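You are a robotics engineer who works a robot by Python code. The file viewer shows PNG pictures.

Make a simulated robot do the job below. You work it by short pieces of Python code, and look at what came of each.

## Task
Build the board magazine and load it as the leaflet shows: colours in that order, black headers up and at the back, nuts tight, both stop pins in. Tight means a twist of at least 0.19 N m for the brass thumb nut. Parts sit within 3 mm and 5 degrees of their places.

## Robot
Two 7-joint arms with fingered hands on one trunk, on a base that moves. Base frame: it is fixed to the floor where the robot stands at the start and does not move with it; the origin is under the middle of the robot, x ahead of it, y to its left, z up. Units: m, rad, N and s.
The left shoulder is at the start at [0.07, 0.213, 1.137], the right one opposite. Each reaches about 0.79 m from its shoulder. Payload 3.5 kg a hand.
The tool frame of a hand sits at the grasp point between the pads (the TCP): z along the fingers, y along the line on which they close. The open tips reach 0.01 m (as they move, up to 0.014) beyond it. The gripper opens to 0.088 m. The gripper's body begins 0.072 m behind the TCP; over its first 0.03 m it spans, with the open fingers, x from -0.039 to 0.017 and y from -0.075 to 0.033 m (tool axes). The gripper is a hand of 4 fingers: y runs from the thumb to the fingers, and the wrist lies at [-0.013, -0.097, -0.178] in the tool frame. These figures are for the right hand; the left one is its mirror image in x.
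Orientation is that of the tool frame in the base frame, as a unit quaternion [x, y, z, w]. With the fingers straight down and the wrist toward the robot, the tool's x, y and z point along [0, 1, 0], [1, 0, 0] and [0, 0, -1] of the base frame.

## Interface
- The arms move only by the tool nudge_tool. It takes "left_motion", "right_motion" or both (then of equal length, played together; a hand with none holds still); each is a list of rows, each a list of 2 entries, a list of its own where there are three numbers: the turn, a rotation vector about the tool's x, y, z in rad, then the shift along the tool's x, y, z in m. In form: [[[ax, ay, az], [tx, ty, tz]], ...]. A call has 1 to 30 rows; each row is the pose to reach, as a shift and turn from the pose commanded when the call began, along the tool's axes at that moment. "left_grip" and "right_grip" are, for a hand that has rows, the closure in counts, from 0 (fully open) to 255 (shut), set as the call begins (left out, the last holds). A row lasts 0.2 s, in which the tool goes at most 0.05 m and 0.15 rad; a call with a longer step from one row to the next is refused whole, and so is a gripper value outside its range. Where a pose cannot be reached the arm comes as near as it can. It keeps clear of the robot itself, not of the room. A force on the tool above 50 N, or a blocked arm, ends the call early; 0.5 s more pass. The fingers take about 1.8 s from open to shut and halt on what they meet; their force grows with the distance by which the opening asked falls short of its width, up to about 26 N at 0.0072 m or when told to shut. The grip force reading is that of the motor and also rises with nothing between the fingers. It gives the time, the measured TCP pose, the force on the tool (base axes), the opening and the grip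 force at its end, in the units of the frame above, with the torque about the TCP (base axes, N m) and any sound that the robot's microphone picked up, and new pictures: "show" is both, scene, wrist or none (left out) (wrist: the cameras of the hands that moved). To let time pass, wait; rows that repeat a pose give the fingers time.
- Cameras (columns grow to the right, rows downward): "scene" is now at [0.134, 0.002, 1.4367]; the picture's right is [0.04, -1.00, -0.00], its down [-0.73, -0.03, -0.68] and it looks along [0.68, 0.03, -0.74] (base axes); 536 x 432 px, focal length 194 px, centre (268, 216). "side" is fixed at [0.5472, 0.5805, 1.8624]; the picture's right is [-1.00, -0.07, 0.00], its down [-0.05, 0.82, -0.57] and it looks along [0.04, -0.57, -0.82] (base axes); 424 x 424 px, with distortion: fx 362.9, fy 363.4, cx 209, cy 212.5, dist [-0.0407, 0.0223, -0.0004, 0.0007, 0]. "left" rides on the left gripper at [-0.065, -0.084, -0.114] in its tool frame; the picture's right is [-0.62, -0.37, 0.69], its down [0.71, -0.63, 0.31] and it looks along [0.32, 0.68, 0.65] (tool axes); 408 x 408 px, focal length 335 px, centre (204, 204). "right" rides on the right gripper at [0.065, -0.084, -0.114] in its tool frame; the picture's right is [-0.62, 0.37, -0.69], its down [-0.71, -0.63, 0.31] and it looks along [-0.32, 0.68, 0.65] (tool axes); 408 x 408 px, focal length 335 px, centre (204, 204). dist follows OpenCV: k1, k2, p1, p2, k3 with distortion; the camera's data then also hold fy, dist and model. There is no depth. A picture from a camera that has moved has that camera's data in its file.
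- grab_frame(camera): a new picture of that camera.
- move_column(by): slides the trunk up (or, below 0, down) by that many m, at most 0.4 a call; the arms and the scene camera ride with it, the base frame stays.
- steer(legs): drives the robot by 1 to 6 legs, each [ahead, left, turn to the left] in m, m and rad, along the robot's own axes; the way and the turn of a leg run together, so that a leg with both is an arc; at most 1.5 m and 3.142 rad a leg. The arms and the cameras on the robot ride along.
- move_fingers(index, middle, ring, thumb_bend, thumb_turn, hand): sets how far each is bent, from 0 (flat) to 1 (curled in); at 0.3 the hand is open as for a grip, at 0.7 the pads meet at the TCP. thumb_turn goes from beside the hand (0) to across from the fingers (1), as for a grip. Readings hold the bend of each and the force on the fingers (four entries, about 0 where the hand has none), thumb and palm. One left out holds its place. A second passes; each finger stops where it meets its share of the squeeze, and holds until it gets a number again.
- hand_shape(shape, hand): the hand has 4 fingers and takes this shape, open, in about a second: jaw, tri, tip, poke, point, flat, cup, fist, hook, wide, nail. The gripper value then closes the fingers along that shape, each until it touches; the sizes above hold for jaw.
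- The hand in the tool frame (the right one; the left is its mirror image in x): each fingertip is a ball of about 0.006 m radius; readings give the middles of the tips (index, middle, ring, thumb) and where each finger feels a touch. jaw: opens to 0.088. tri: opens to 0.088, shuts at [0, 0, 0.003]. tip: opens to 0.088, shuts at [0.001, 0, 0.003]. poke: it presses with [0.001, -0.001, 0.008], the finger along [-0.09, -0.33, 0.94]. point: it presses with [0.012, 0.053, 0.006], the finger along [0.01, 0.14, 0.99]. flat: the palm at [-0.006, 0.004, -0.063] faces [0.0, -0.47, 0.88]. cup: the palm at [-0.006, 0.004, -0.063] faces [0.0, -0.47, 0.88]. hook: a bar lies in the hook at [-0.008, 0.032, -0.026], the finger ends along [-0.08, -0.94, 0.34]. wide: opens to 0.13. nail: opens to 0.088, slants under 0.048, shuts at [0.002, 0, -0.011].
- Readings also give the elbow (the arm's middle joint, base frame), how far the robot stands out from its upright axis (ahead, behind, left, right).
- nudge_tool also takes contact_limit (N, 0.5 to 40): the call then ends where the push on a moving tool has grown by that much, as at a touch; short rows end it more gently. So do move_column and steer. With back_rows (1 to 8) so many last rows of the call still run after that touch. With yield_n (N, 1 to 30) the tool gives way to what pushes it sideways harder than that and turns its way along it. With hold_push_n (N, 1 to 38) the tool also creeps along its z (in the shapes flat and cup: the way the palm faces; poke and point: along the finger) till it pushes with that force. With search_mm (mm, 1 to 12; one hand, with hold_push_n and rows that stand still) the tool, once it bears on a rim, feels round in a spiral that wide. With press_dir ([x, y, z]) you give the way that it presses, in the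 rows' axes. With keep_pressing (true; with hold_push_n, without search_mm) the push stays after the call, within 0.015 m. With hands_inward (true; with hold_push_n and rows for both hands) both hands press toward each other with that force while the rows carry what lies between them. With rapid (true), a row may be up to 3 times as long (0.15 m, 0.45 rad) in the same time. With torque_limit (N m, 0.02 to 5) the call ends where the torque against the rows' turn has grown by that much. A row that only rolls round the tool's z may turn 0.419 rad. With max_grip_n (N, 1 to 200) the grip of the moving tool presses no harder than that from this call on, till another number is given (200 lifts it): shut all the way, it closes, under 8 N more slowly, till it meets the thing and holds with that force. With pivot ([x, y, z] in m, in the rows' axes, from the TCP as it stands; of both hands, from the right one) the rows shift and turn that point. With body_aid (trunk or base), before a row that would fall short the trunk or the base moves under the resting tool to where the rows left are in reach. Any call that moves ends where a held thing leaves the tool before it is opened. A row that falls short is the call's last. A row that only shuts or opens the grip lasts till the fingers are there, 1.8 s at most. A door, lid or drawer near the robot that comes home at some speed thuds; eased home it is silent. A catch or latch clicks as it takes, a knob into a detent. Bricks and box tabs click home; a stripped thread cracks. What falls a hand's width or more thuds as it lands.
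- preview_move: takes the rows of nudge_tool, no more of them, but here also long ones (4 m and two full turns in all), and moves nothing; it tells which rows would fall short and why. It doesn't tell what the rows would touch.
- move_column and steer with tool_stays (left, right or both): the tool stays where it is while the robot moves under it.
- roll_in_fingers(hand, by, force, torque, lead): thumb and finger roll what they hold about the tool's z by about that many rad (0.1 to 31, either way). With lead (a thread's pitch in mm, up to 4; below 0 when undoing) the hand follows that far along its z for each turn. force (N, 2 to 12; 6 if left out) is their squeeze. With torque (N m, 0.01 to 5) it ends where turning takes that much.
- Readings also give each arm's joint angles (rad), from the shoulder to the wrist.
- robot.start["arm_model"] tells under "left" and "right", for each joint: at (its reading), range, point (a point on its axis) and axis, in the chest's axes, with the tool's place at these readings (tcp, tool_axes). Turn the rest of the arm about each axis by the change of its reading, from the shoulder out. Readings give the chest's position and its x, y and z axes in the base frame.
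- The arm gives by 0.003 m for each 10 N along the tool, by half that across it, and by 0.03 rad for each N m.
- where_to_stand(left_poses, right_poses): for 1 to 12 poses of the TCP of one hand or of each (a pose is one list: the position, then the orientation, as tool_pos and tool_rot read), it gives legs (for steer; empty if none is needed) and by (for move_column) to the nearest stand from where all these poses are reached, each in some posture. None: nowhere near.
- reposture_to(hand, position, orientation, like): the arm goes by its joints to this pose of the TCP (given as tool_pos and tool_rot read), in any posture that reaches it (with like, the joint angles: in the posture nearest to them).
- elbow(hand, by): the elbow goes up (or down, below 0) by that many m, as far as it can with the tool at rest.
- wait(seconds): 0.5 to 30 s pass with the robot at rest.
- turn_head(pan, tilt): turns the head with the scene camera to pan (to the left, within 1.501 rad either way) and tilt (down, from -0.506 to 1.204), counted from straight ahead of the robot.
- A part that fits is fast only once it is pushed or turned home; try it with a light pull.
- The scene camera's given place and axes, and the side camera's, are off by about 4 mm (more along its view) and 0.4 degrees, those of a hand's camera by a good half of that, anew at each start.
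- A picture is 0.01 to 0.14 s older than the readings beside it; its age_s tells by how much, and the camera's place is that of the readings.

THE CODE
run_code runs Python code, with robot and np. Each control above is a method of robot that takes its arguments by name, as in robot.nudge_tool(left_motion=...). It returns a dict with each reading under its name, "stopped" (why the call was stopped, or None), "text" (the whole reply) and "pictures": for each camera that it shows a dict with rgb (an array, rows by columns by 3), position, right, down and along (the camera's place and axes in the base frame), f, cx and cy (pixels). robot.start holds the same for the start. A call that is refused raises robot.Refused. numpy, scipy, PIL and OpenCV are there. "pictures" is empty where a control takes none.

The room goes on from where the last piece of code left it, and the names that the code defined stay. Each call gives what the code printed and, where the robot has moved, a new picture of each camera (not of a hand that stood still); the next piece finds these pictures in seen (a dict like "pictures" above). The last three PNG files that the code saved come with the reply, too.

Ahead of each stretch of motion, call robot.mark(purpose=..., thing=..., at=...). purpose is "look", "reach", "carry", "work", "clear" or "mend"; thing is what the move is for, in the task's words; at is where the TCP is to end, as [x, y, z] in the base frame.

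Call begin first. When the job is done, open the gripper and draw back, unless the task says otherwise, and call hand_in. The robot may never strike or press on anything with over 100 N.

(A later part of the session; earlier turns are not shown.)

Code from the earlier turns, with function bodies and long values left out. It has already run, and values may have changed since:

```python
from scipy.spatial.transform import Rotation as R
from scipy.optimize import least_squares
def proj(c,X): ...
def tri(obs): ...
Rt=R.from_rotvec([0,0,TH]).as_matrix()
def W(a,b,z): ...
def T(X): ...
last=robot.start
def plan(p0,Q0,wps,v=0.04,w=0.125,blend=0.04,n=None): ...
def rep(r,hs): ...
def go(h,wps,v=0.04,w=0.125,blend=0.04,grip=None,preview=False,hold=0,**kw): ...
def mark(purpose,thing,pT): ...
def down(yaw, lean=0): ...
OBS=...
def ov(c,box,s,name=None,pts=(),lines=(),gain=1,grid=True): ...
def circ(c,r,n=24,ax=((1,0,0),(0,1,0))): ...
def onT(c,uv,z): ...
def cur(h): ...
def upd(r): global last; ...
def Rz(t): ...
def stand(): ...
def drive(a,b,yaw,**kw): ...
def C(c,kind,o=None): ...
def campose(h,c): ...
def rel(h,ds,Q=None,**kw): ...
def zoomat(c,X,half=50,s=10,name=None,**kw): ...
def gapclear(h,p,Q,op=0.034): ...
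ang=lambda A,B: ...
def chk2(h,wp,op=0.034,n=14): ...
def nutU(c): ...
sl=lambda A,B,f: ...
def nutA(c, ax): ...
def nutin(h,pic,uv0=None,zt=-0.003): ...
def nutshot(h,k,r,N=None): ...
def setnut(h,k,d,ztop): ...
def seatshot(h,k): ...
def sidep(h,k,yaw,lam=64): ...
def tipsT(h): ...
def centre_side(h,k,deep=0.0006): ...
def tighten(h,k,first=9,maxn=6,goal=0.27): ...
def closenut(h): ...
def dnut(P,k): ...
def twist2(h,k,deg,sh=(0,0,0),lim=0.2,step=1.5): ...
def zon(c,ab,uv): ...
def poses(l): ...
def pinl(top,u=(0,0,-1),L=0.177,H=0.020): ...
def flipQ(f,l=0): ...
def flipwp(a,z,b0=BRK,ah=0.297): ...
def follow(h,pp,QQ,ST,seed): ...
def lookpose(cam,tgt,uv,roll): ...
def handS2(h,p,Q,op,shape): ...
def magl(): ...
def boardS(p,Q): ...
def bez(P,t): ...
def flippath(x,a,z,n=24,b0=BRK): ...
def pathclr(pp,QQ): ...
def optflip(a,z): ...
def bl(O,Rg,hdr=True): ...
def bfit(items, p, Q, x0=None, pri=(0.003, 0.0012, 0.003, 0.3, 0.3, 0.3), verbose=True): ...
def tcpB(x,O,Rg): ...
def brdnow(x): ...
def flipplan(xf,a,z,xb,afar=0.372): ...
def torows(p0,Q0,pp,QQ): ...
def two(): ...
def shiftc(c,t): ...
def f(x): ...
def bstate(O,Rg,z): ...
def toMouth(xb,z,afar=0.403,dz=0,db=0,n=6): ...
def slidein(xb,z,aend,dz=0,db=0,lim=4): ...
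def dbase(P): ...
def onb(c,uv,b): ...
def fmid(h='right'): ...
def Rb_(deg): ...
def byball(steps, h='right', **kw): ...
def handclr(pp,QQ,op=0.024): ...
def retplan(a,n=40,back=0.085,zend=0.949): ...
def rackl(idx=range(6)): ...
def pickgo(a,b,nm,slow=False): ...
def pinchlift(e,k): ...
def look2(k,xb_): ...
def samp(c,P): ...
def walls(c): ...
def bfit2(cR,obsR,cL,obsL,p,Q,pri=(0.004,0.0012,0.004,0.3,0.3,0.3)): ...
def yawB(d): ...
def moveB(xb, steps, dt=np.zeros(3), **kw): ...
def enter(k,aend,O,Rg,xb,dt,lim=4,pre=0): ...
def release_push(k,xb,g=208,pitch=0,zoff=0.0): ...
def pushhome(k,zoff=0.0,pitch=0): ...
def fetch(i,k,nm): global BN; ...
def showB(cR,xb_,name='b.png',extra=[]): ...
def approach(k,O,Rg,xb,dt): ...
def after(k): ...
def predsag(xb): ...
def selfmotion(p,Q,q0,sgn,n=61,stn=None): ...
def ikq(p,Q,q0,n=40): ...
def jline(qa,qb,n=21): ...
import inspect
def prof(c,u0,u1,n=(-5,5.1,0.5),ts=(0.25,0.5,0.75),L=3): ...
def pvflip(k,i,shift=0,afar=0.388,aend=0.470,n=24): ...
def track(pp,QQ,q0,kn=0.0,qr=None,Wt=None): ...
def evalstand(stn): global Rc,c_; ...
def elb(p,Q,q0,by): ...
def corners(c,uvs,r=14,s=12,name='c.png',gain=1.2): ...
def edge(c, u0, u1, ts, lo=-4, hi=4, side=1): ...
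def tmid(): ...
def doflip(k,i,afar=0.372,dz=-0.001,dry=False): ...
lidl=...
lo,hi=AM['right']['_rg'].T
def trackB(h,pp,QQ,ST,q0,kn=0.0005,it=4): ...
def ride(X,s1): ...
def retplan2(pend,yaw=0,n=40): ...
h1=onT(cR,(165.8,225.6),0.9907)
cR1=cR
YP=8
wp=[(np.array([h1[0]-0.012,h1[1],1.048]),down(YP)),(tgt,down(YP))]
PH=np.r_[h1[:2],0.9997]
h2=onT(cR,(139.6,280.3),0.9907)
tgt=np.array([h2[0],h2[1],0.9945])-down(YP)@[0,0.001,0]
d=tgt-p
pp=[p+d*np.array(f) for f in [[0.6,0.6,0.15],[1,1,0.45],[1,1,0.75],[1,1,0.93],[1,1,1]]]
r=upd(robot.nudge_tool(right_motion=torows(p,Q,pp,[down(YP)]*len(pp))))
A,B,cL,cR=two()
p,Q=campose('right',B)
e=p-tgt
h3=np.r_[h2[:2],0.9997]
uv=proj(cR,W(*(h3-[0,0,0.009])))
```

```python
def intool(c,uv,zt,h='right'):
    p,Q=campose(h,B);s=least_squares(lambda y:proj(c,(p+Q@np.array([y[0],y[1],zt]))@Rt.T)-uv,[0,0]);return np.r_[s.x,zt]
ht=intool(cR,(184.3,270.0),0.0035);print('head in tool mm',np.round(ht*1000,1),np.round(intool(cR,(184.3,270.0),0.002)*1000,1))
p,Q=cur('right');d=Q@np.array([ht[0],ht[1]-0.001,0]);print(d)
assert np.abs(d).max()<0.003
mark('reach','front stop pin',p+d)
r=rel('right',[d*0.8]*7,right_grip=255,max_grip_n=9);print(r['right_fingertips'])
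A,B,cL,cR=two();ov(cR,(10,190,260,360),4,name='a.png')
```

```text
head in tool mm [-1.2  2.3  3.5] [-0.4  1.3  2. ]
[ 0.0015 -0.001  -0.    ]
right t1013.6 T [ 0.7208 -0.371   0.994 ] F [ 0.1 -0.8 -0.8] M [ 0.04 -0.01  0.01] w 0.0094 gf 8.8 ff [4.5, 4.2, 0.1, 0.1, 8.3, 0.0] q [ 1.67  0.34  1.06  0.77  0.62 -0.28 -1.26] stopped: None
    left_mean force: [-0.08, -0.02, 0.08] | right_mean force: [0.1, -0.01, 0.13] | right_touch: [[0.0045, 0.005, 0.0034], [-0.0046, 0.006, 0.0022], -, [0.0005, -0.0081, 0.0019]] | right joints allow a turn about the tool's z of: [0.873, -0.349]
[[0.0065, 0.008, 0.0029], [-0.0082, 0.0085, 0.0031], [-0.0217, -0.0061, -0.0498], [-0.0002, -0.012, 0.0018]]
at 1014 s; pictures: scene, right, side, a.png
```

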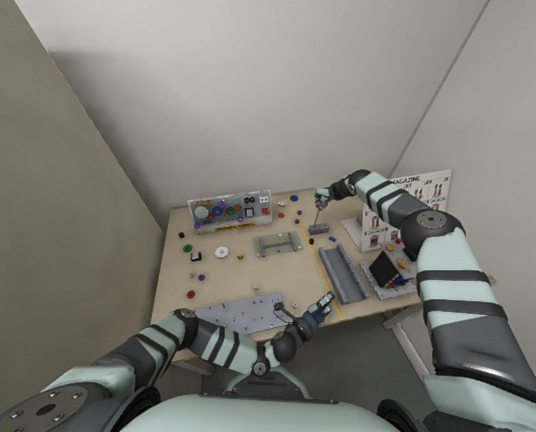

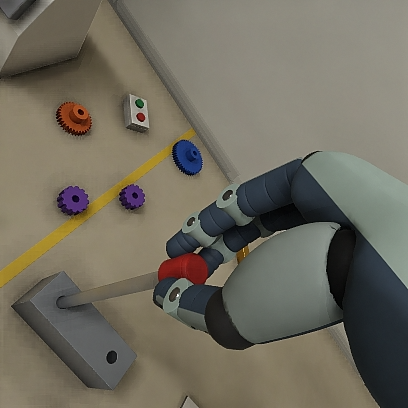

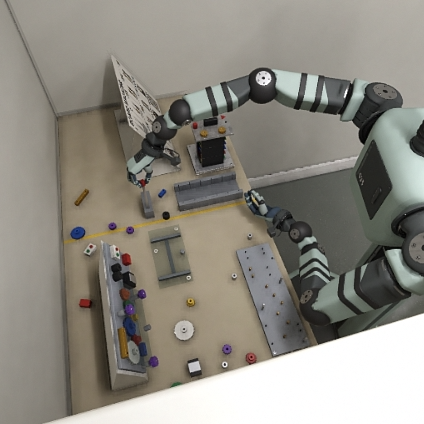

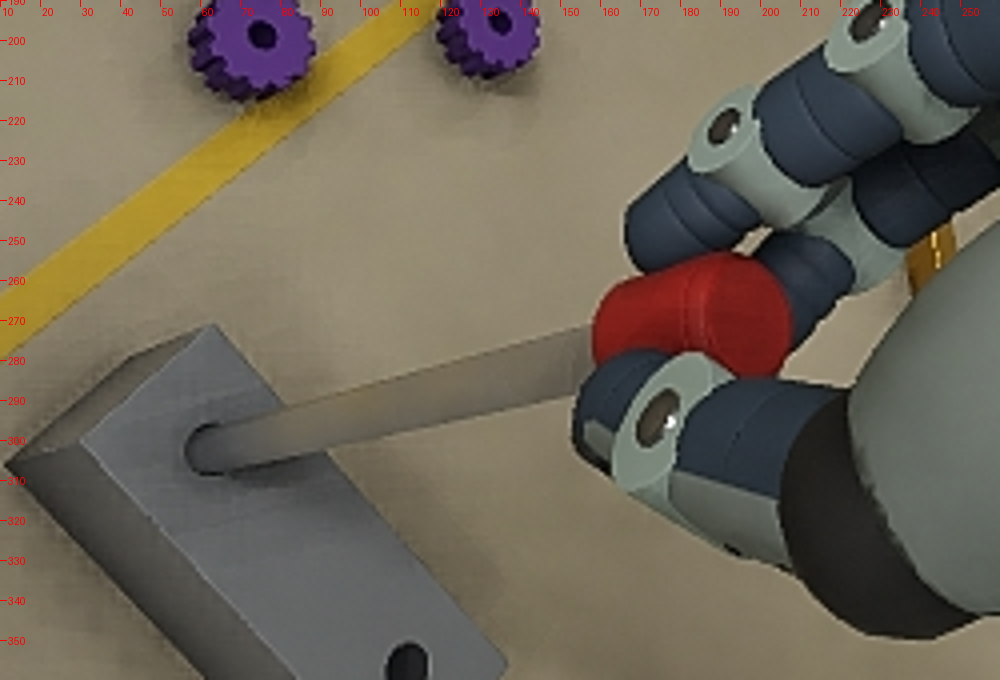

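```python
mark('carry','front stop pin',[0.3918,-0.5747,1.18])
r=rel('right',[[0,0,z] for z in (0.003,0.009,0.017,0.026,0.035,0.044,0.052,0.058)]);print(r['right_fingertips'])
A,B,cL,cR=two();p,Q=campose('right',B)
top=p+Q@np.array([0,0,-0.0057])
ov(cR,(10,220,230,360),4.6,name='a.png',lines=pinl(top,u=Q[:,2],H=0.018,L=0.179))
```

```text
right t1015.5 T [ 0.721  -0.3703  1.0521] F [ 0.6 -0.2 -0.1] M [ 0.02 -0.01  0.01] w 0.0094 gf 8.9 ff [4.1, 3.9, 0.0, 0.1, 8.2, 0.1] q [ 1.79  0.35  1.04  0.8   0.7  -0.34 -1.24] stopped: None
    right_touch: [[0.0058, 0.0046, 0.0028], [-0.0055, 0.0063, 0.0026], -, [0.0003, -0.008, 0.0018]] | right joints allow a turn about the tool's z of: [0.873, -0.349]
[[0.0078, 0.0064, 0.0032], [-0.0082, 0.0085, 0.0031], [-0.0204, -0.0043, -0.0554], [-0.0002, -0.012, 0.0018]]
at 1016 s; pictures: scene, right, side, a.png
```

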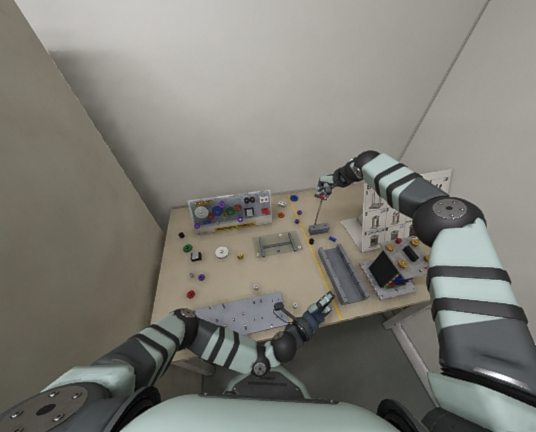

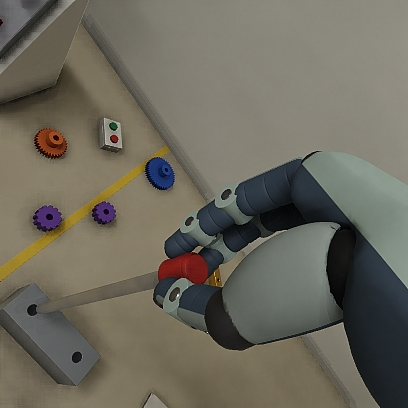

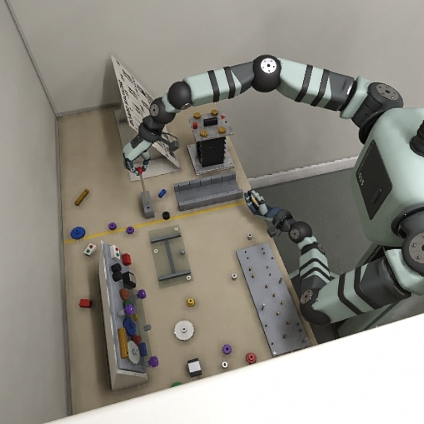

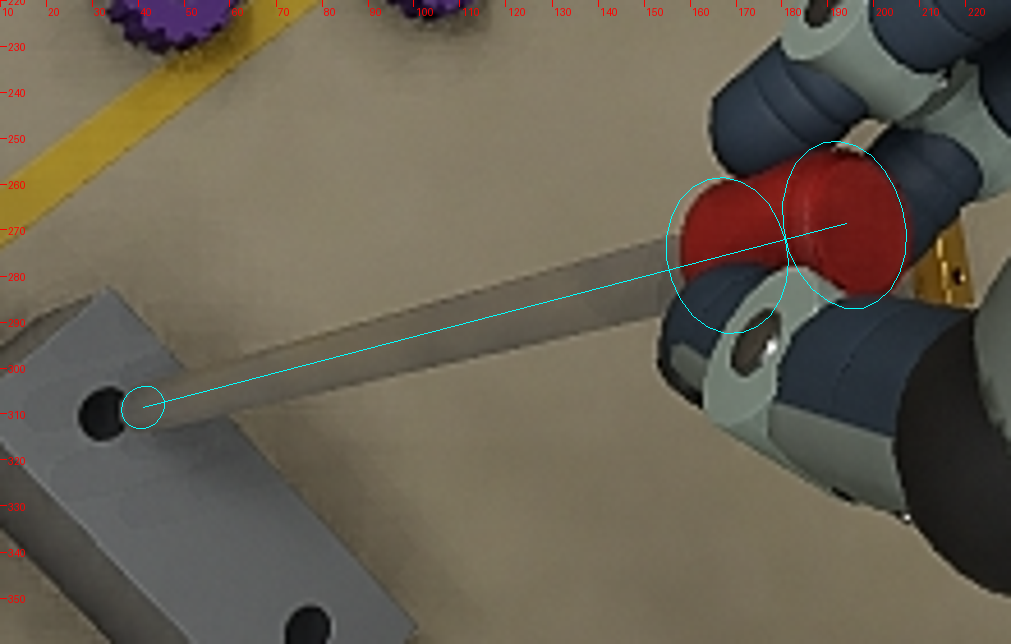

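```python
stn=stand();Rc=Rz(stn[2]);c_=stn[[0,1,3]];YI=75
p,Q=cur('right');LPF=np.array([0.3918,-0.5747,0.989])
P=np.array([[*p,YP],[p[0]-0.01,p[1],1.11,YP+2],[0.56,-0.39,1.20,35],[0.43,-0.47,1.20,62],[0.392,-0.565,1.21,YI],[0.3918,-0.5747,1.181,YI]]);Y=bez(P,np.linspace(0,1,40))
wp=[(y[:3],down(y[3])) for y in Y[1:]]
p2,Q2=plan(p,Q,wp+[(np.array([0.3918,-0.5747,1.0]),down(YI))],v=0.012,w=0.04,blend=0.001)
for kn in (0,0.0005,0.001):
    qs,el=track(p2,Q2,last['right_joint angles'],kn);print(np.round(qs.min(0),2),np.round(qs.max(0),2),np.round(qs[-1],2),np.minimum(qs-lo,hi-qs).min().round(2))
pp,QQ=plan(p,Q,wp,v=0.028,w=0.1,blend=0.001);tip=pp-[0,0,0.174];print(len(pp))
c={o:OBS[o](tip)-0.003 for o in ('lid','handle','rodFL','rodBL','rack','leaf')}
for o in c: print(o,np.round(c[o]*1000).astype(int))
t=robot.preview_move(right_motion=torows(p,Q,list(pp)+[np.array([0.3918,-0.5747,z]) for z in (1.14,1.1,1.05,1.0)],list(QQ)+[down(YI)]*4))['text'];print(t)
```

```text
[ 1.79  0.32 -0.04  0.75  0.7  -1.68 -2.86] [ 2.55  0.96  1.05  1.35  1.12 -0.37 -1.25] [ 2.07  0.96  0.34  1.03  0.73 -1.27 -2.82] 0.14
[ 1.79  0.32 -0.05  0.75  0.48 -1.65 -2.69] [ 2.6   0.95  1.03  1.37  0.98 -0.37 -1.25] [ 2.13  0.95  0.21  1.1   0.48 -1.28 -2.62] 0.31
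[ 1.79  0.32 -0.06  0.75  0.26 -1.62 -2.56] [ 2.63  0.94  1.02  1.38  0.86 -0.37 -1.24] [ 2.17  0.94  0.11  1.13  0.26 -1.28 -2.46] 0.33
18
lid [260 242 220 198 175 152 130 108  89  72  60  48  38  32  32  30  24  15]
handle [329 313 292 270 247 225 202 180 159 137 116  97  80  61  42  27  26  28]
rodFL [332 315 292 268 244 219 194 169 143 117  91  65  41  20  17  18  32  38]
rodBL [280 263 240 217 193 169 146 123 100  78  60  45  34  38  53  69  82  87]
rack [ 94  86  79  59  45  41  49  59  68  75  82  90 100 111 124 138 150 151]
leaf [186 175 163 153 146 142 141 144 151 160 172 184 198 213 227 239 246 244]
every row is in reach
right fingertips at the last pose, as now bent (base frame): [[0.548, -0.411, 0.997], [0.564, -0.408, 0.997], [0.578, -0.421, 1.055], [0.558, -0.43, 0.998]]
at 1016 s; pictures: scene, side
```

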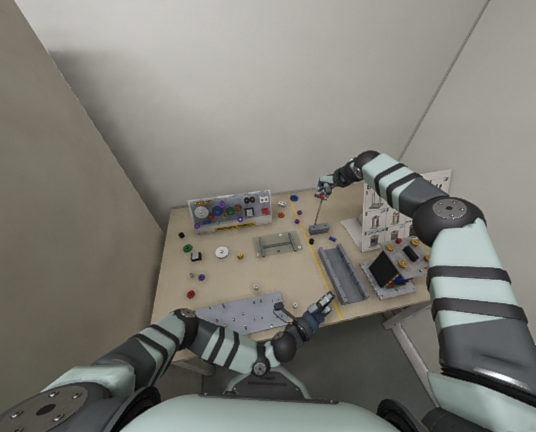

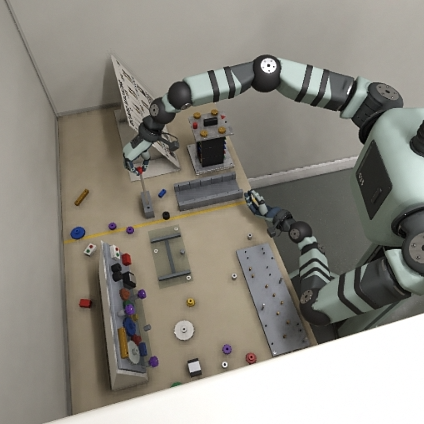

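```python
P=np.array([[*p,YP],[p[0]-0.01,p[1],1.11,YP+2],[0.55,-0.39,1.20,35],[0.395,-0.45,1.205,62],[0.385,-0.565,1.21,YI],[0.3918,-0.5747,1.181,YI]]);Y=bez(P,np.linspace(0,1,40))
wp=[(y[:3],down(y[3])) for y in Y[1:]]
pp,QQ=plan(p,Q,wp,v=0.026,w=0.1,blend=0.001);tip=pp-[0,0,0.174];print(len(pp))
c={o:OBS[o](tip)-0.003 for o in ('lid','handle','rodFL','rodBL')};print({o:round(v[:-2].min()*1000) for o,v in c.items()})
t=robot.preview_move(right_motion=torows(p,Q,pp,QQ))['text'];print(t)
assert min(v[:-2].min() for v in c.values())>0.02 and 'every row is in reach' in t
mark('carry','front stop pin',pp[-1])
r=go('right',wp,v=0.026,w=0.1,blend=0.001,hold=1);print(r['right_fingertips'])
A,B,cL,cR=two();p,Q=campose('right',B);top=p+Q@np.array([0,0,-0.0057])
hl=[circ(LPF,0.0045),circ([0.3918,-0.5747,0.838],0.0045)]
ov(cR,(0,270,90,350),11,name='a.png',lines=pinl(top,u=Q[:,2],H=0.018,L=0.179)[2:]+hl,gain=1.2)
zoomat(cL,LPF+[0,0,0.01],45,10,name='b.png',lines=pinl(top,u=Q[:,2],H=0.018,L=0.179)[2:]+hl+lidl,gain=1.2)
```

```text
20
{'lid': 30, 'handle': 33, 'rodFL': 19, 'rodBL': 48}
every row is in reach
right fingertips at the last pose, as now bent (base frame): [[0.548, -0.412, 1.178], [0.563, -0.409, 1.178], [0.577, -0.421, 1.236], [0.557, -0.43, 1.179]]
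Traceback (most recent call last):
  File "code316", line 6, in <module>
    assert min(v[:-2].min() for v in c.values())>0.02 and 'every row is in reach' in t
           ^^^^^^^^^^^^^^^^^^^^^^^^^^^^^^^^^^^^^^^^^^^^^^^^^^^^^^^^^^^^^^^^^^^^^^^^^^^
AssertionError
at 1016 s; pictures: scene, side
```

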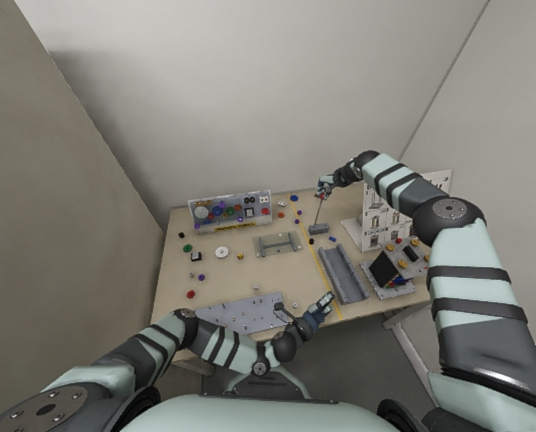

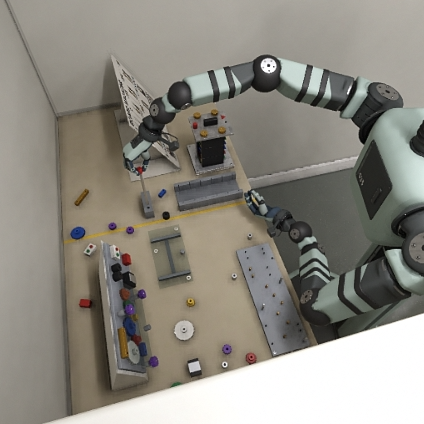

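```python
P[2:5,2]+=0.008;P[3,0]-=0.01;Y=bez(P,np.linspace(0,1,40))
wp=[(y[:3],down(y[3])) for y in Y[1:]]
pp,QQ=plan(p,Q,wp,v=0.026,w=0.1,blend=0.001);tip=pp-[0,0,0.174];print(len(pp))
c={o:OBS[o](tip)-0.003 for o in ('lid','handle','rodFL','rodBL')};print({o:round(v[:-2].min()*1000) for o,v in c.items()})
t=robot.preview_move(right_motion=torows(p,Q,pp,QQ))['text'];print(t)
assert min(v[:-2].min() for v in c.values())>0.02 and 'every row is in reach' in t
mark('carry','front stop pin',pp[-1])
r=go('right',wp,v=0.026,w=0.1,blend=0.001,hold=1);print(r['right_fingertips'])
A,B,cL,cR=two();p,Q=campose('right',B);top=p+Q@np.array([0,0,-0.0057])
hl=[circ(LPF,0.0045),circ([0.3918,-0.5747,0.838],0.0045)]
ov(cR,(0,270,90,350),11,name='a.png',lines=pinl(top,u=Q[:,2],H=0.018,L=0.179)[2:]+hl,gain=1.2)
zoomat(cL,LPF+[0,0,0.01],45,10,name='b.png',lines=pinl(top,u=Q[:,2],H=0.018,L=0.179)[2:]+hl+lidl,gain=1.2)
```

```text
20
{'lid': 34, 'handle': 35, 'rodFL': 25, 'rodBL': 53}
every row is in reach
right fingertips at the last pose, as now bent (base frame): [[0.548, -0.412, 1.178], [0.563, -0.409, 1.178], [0.577, -0.421, 1.236], [0.557, -0.43, 1.179]]
right t1020.2 T [ 0.389  -0.5739  1.1797] F [ 0.9 -0.2  0.1] M [-0.01  0.   -0.02] w 0.009 gf 8.8 ff [6.2, 6.0, 0.0, 0.0, 8.8, 0.0] q [ 2.54  0.74 -0.05  1.05  0.75 -1.62 -2.73] stopped: None
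    right_touch: [[0.0044, 0.0053, 0.0027], [-0.006, 0.0058, 0.0034], -, [0.0002, -0.0094, 0.0012]] | right joints allow a turn about the tool's z of: [6.283, -2.094]
    err mm [ 0.2 -0.4 -0.8] deg [ 0.04 -0.27 -0.26]
[[0.0059, 0.0073, 0.0026], [-0.0072, 0.0086, 0.0025], [-0.0204, -0.0043, -0.0554], [0.0001, -0.0131, 0.0025]]
box (228, 281, 318, 371) scale 10
at 1020 s; pictures: scene, right, side, a.png, b.png
```

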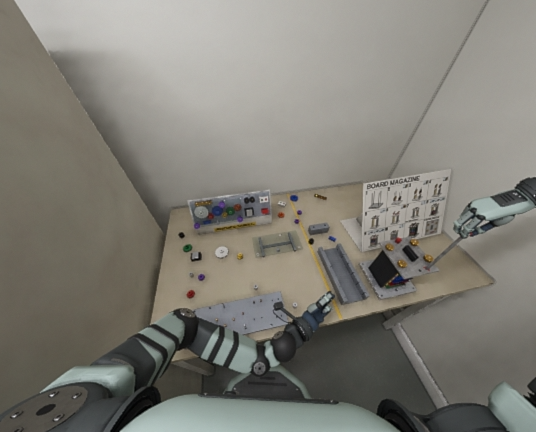

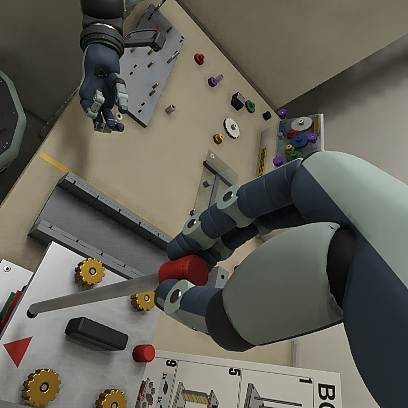

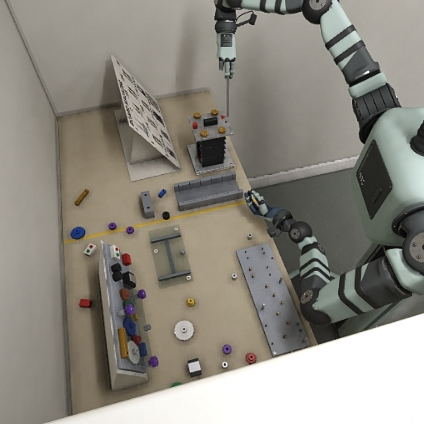

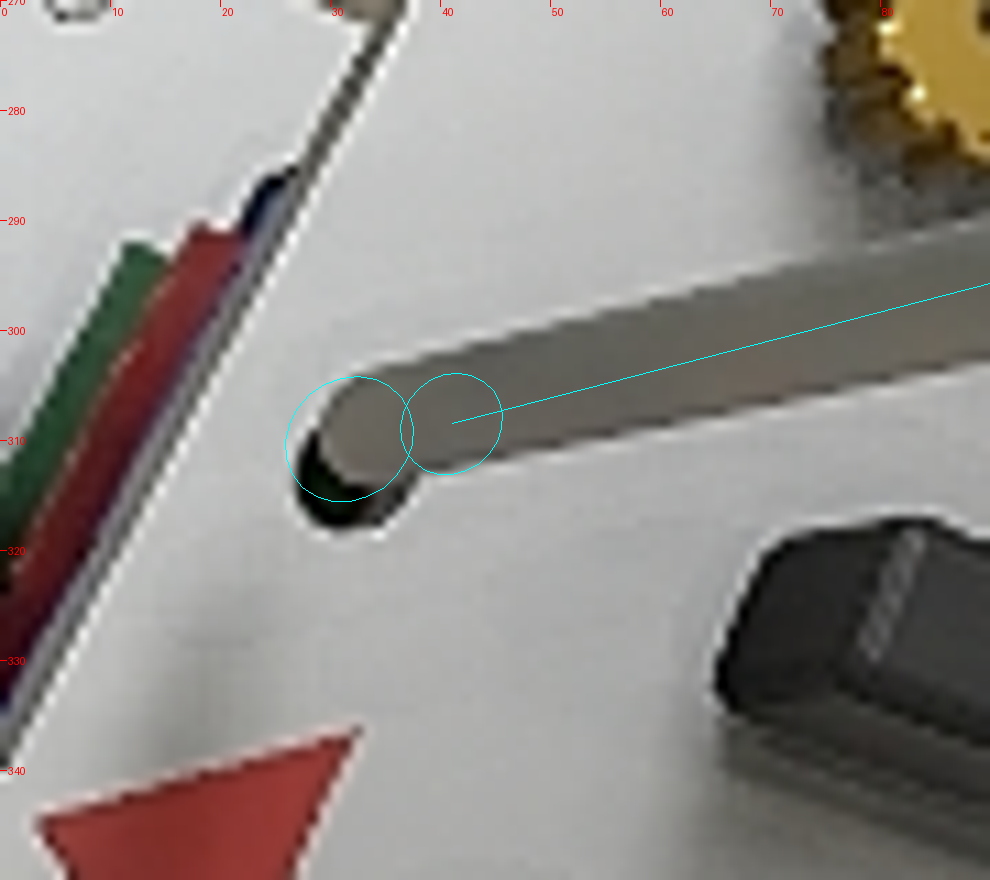

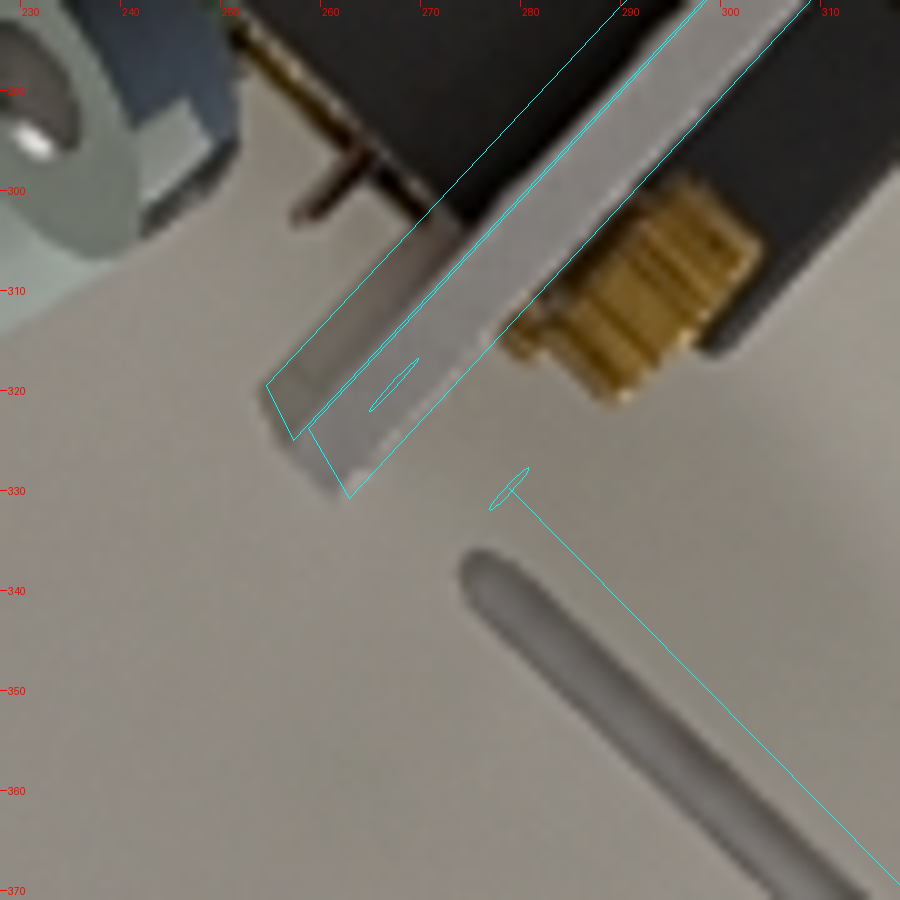

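```python
corners(cR,[(33,310),(183,270)],r=32,s=8,name='a.png')
def regc(c,X,uv):
    # turn the camera slightly so that X projects to uv
    c=dict(c);d=np.array(uv)-proj(c,W(*X));c['cx']+=d[0];c['cy']+=d[1];print('reg px',np.round(d,1));return c
cLr=regc(cL,[0.3795,-0.512,0.989],(261.9,331.2))
print(onT(cR,(32.3,312.6),0.989))
p,Q=campose('right',B);hsh=onT(cR,(32.3,312.6),0.989)-LPF
cRr=shiftc(cR,-hsh)
head=p-hsh+Q@intool(cR,(182.6,270.3),0.0035);print('head',head)
X,res_=tri([(cLr,(277.1,338.9)),(cRr,(34.0,308.9))]);tipc=T(X);print('tip ball',tipc,res_,'len',np.linalg.norm(tipc-head))
u=(tipc-head)/np.linalg.norm(tipc-head);print(u,np.degrees(np.arccos(-u[2])))
ov(cLr,(250,300,370,408),8,name='b.png',lines=[np.array([head,tipc])]+lidl,gain=1.2)
cS=C(robot.grab_frame(camera='side')['pictures']['side'],'side');ov(cS,(195,50,265,140),10,name='c.png',lines=[np.array([head,tipc])]+lidl+hl[:1])
```

```text
reg px [-1.1  0.4]
[ 0.3931 -0.5765  0.989 ]
head [ 0.3916 -0.5719  1.1767]
tip ball [ 0.3849 -0.5766  1.0131] [array([ 0., -0.]), array([-0., -0.])] len 0.16382197654258565
[-0.0411 -0.0284 -0.9988] 2.863914242731899
at 1020 s; pictures: a.png, b.png, c.png
```

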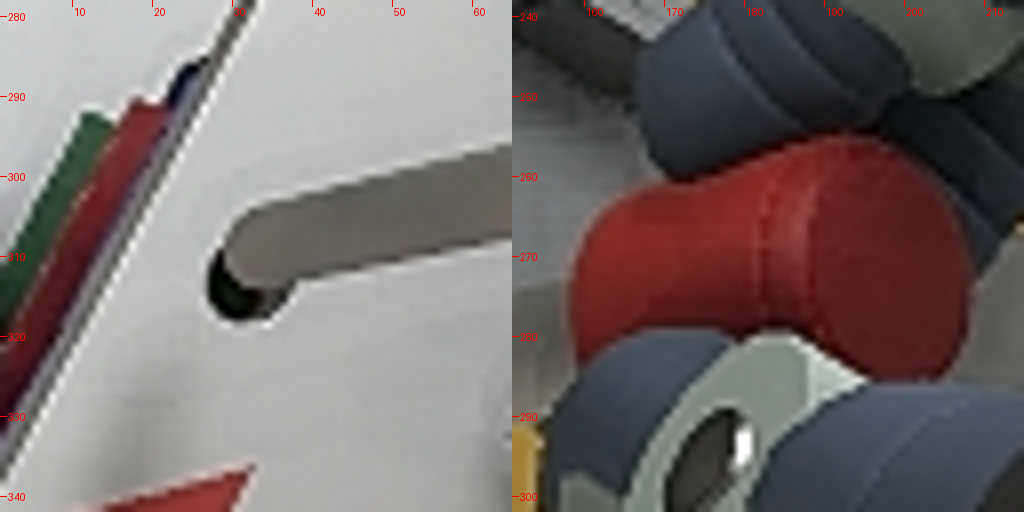

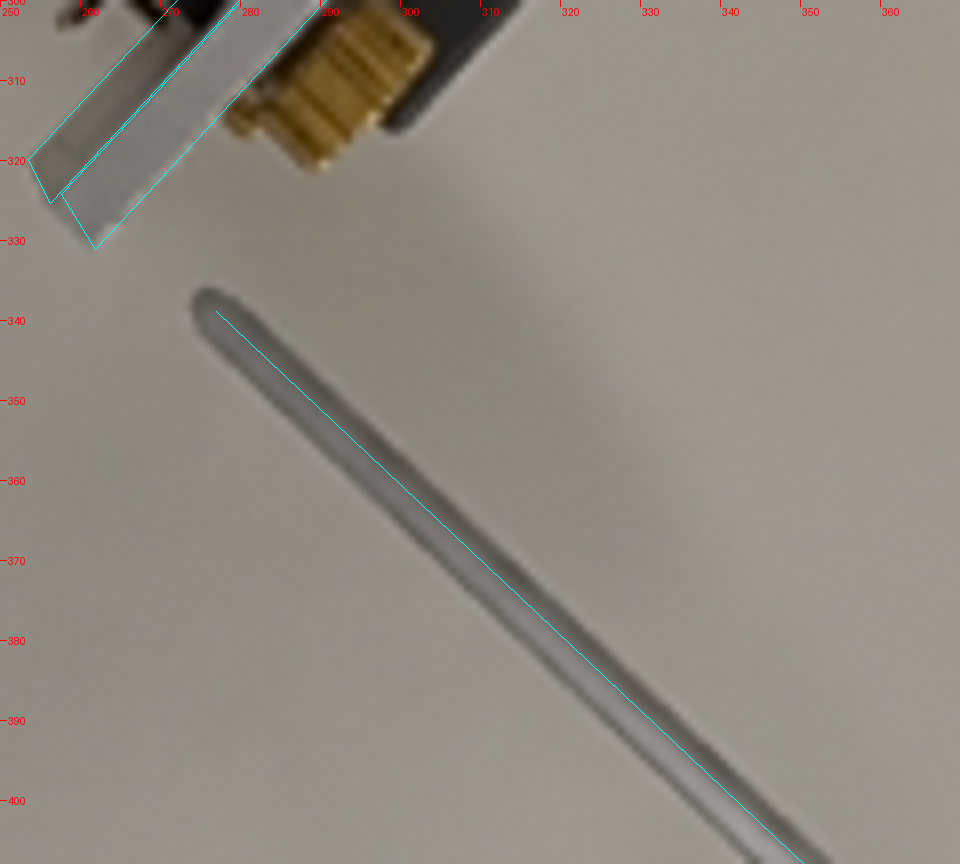

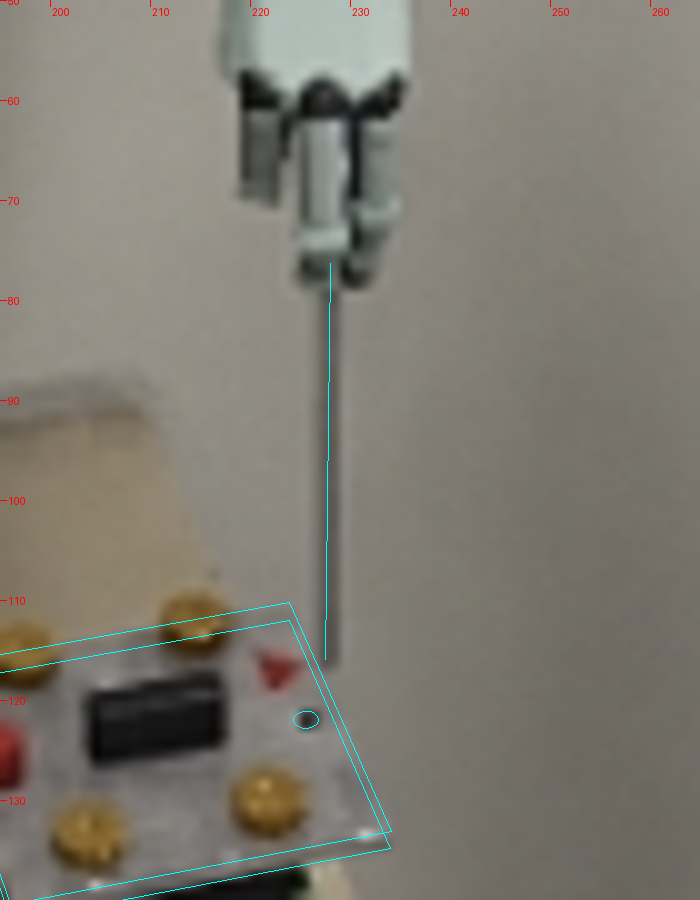

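```python
def plumb(head,tipc,ztip,fs,**kw):
    # head, tipc in the lid-registered frame; move by differences
    p,Q=cur('right');u=(tipc-head)/np.linalg.norm(tipc-head);ax=np.cross(u,[0,0,-1.]);Lh=np.linalg.norm(tipc-head);ho=Q@np.array([0,0,0.0035])
    d=np.array([LPF[0],LPF[1],ztip+Lh])-head;pp=[];QQ=[]
    for f,fz in fs:
        Rr=R.from_rotvec(ax*f).as_matrix();pp.append(p+ho+d*[f,f,fz]-Rr@ho);QQ.append(Rr@Q)
    print('shift',np.round(d*1000,1),'turn',np.round(np.degrees(ax),2))
    r=upd(robot.nudge_tool(right_motion=torows(p,Q,pp,QQ),**kw));rep(r,['right']);return r
head2=head-[0.0012,0,0]
mark('carry','front stop pin',[0.3918,-0.5747,1.167])
r=plumb(head2,tipc,0.9995,[(0.3,0.15),(0.7,0.5),(0.95,0.85),(1,1),(1,1)])
A,B,cL,cR=two();cLr=regc(cL,[0.3795,-0.512,0.989],(261.9,331.2))
vl=[np.array([LPF,LPF+[0,0,0.2]])]
ov(cR,(5,280,75,340),14,name='a.png',lines=hl[:1],gain=1.2)
ov(cLr,(250,300,370,408),8,name='b.png',lines=vl+lidl,gain=1.2)
```

```text
shift [  1.4  -2.8 -13.4] turn [ 1.63 -1.93  0.  ]
right t1021.5 T [ 0.3917 -0.5772  1.1676] F [-0.4 -1.9 -1.3] M [-0.03 -0.01  0.  ] w 0.0079 gf 9.0 ff [5.4, 5.6, 0.0, 0.0, 8.4, 0.0] q [ 2.55  0.79 -0.03  1.07  0.65 -1.59 -2.66] stopped: None
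    right_touch: [[0.0038, 0.0047, 0.0046], [-0.0047, 0.0062, 0.003], -, [0.0, -0.0091, 0.0019]] | right joints allow a turn about the tool's z of: [6.283, -1.92]
reg px [-1.1  0.2]
at 1022 s; pictures: scene, right, side, a.png, b.png
```

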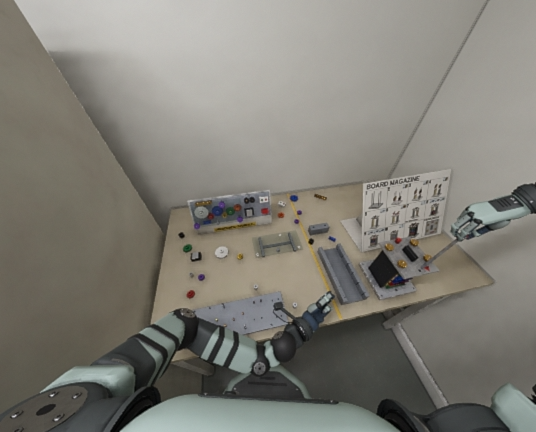

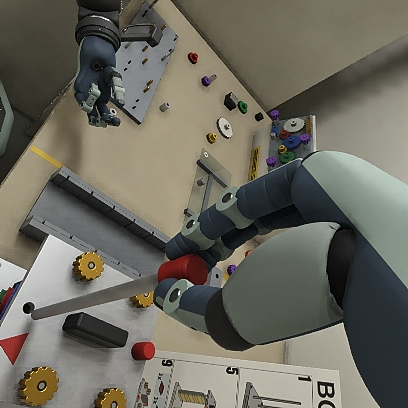

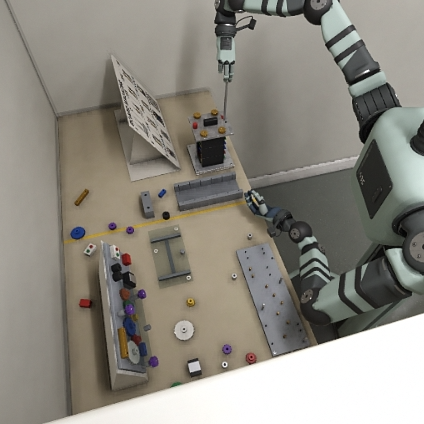

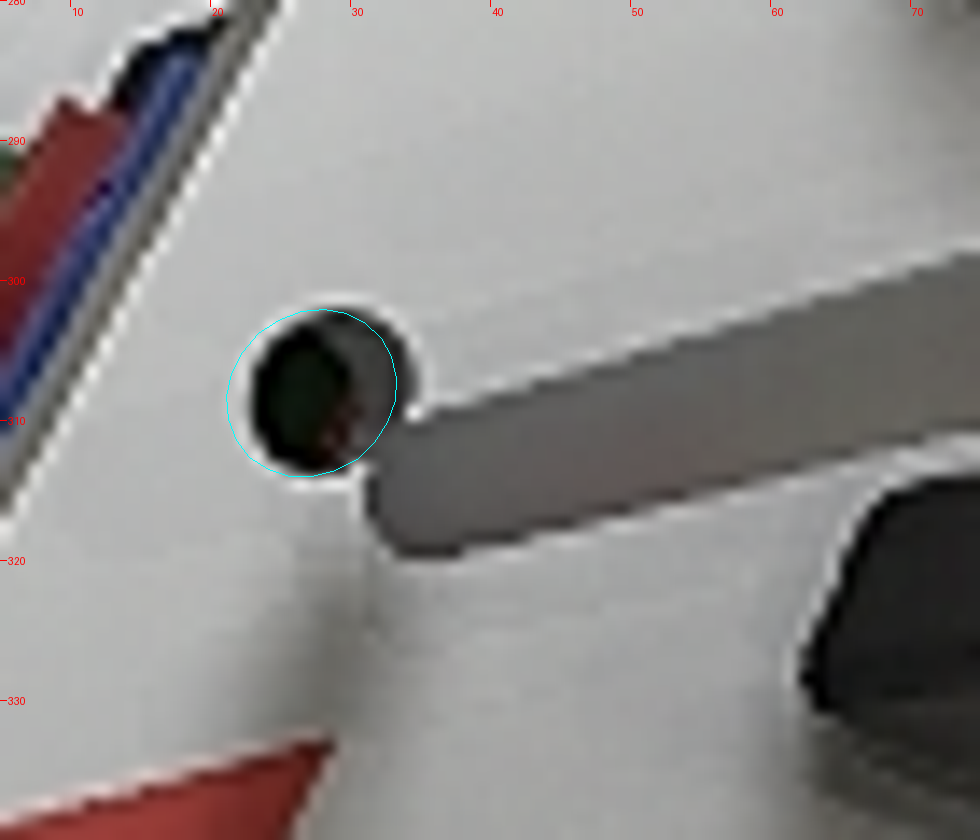

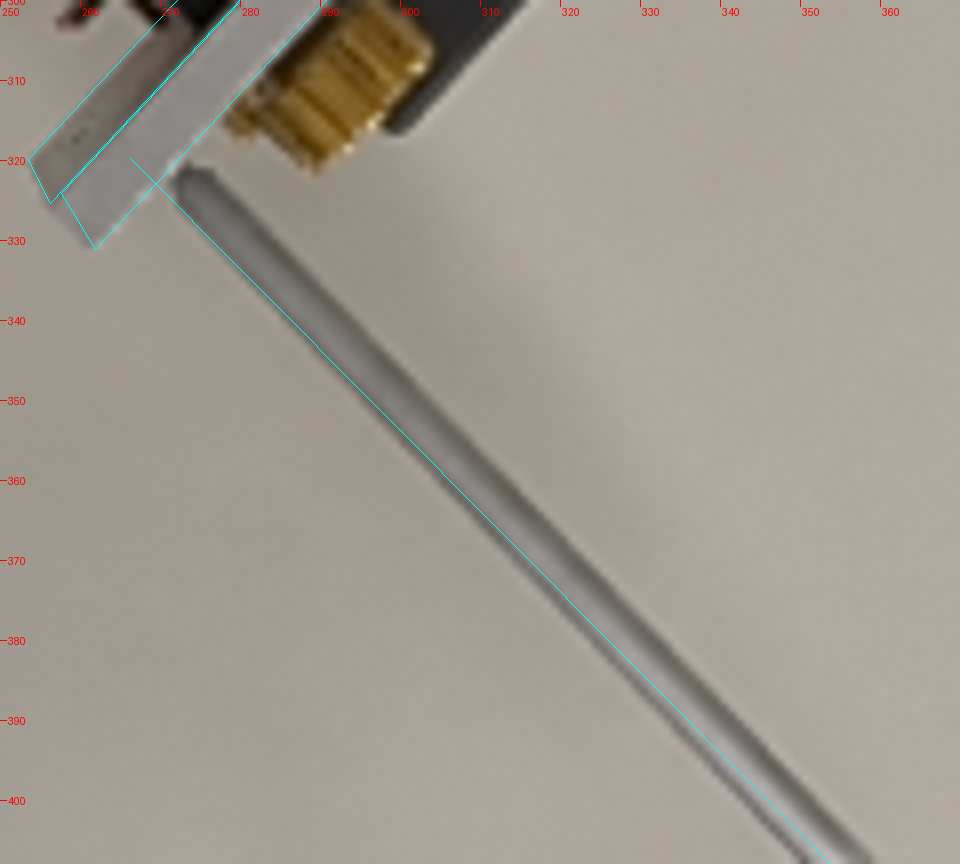

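```python
def pinstate(uR,uL,uH,uHead):
    p,Q=campose('right',B);hsh=onT(cR,uH,0.989)-LPF;cRr=shiftc(cR,-hsh)
    head=p-hsh+Q@intool(cR,uHead,0.0035);X,res_=tri([(cLr,uL),(cRr,uR)]);tipc=T(X)
    print('hole shift',np.round(hsh*1000,1),'head off',np.round((head-LPF)*1000,1),'tip off',np.round((tipc-LPF)*1000,1),np.round(res_,1),'len',round(np.linalg.norm(tipc-head),4));return head,tipc
head,tipc=pinstate((36.2,315.0),(274.9,323.9),(28.8,307.9),(182.6,270.3))
print(onb(cLr,(354.5,406),-0.577),last['right_fingertips'])
corners(cR,[(183,270)],r=45,s=9,name='a.png')
```

```text
hole shift [ 1.   0.5 -0. ] head off [  1.8  -1.6 175.1] tip off [ 4.1 -5.3 11. ] [[-0.  0.]
 [ 0.  0.]] len 0.1642
[ 0.394  -0.577   1.1206] [[0.008, 0.0067, 0.0042], [-0.0072, 0.0086, 0.0025], [-0.0204, -0.0043, -0.0554], [0.0001, -0.0131, 0.0025]]
at 1022 s; pictures: a.png
```

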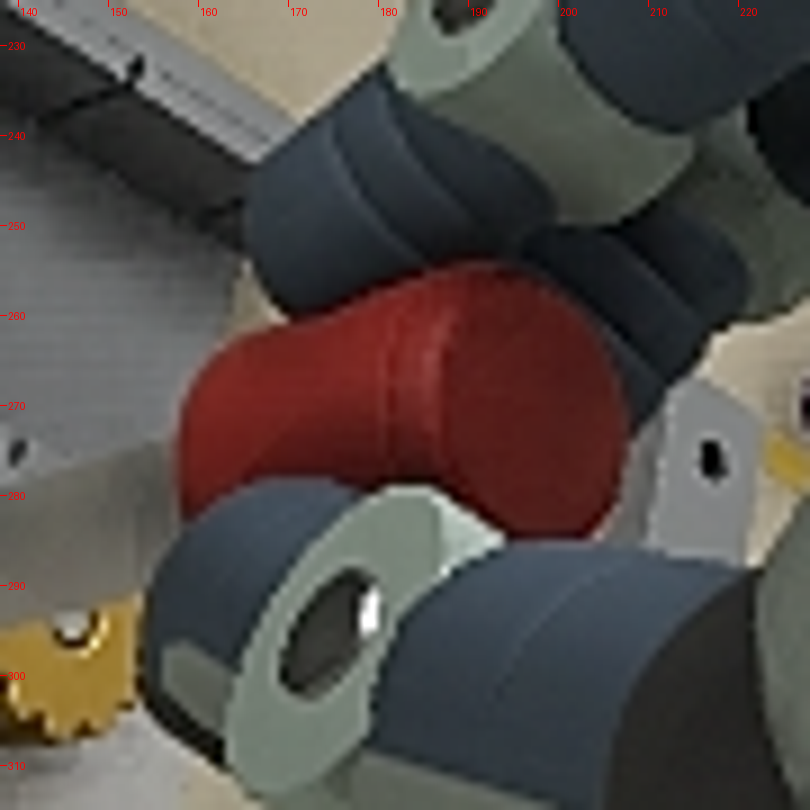

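```python
A2,B2,_,_=two();print('still?',np.abs(B2['rgb'][295:325,20:60].astype(int)-B['rgb'][295:325,20:60]).mean())
d=np.r_[(LPF-tipc)[:2],-0.004];print(d)
r=rel('right',[d*f for f in (0.12,0.38,0.68,0.9,1)])
A,B,cL,cR=two();cLr=regc(cL,[0.3795,-0.512,0.989],(261.9,331.2))
ov(cR,(5,280,75,340),14,name='a.png',lines=hl[:1],gain=1.2)
ov(cLr,(250,300,370,408),8,name='b.png',lines=vl+lidl,gain=1.2)
```

```text
still? 3.3933333333333335
[-0.0041  0.0053 -0.004 ]
right t1022.8 T [ 0.3889 -0.5734  1.1616] F [-0.4 -1.   0. ] M [-0.   -0.01 -0.03] w 0.0079 gf 8.9 ff [5.4, 5.5, 0.0, 0.0, 8.4, 0.0] q [ 2.57  0.81 -0.03  1.12  0.66 -1.55 -2.66] stopped: None
    right_touch: [[0.0041, 0.0051, 0.0046], [-0.0049, 0.0063, 0.0031], -, [-0.0003, -0.0083, 0.0017]] | right joints allow a turn about the tool's z of: [1.745, -1.92]
reg px [-1. -0.]
at 1023 s; pictures: scene, right, side, a.png, b.png
```

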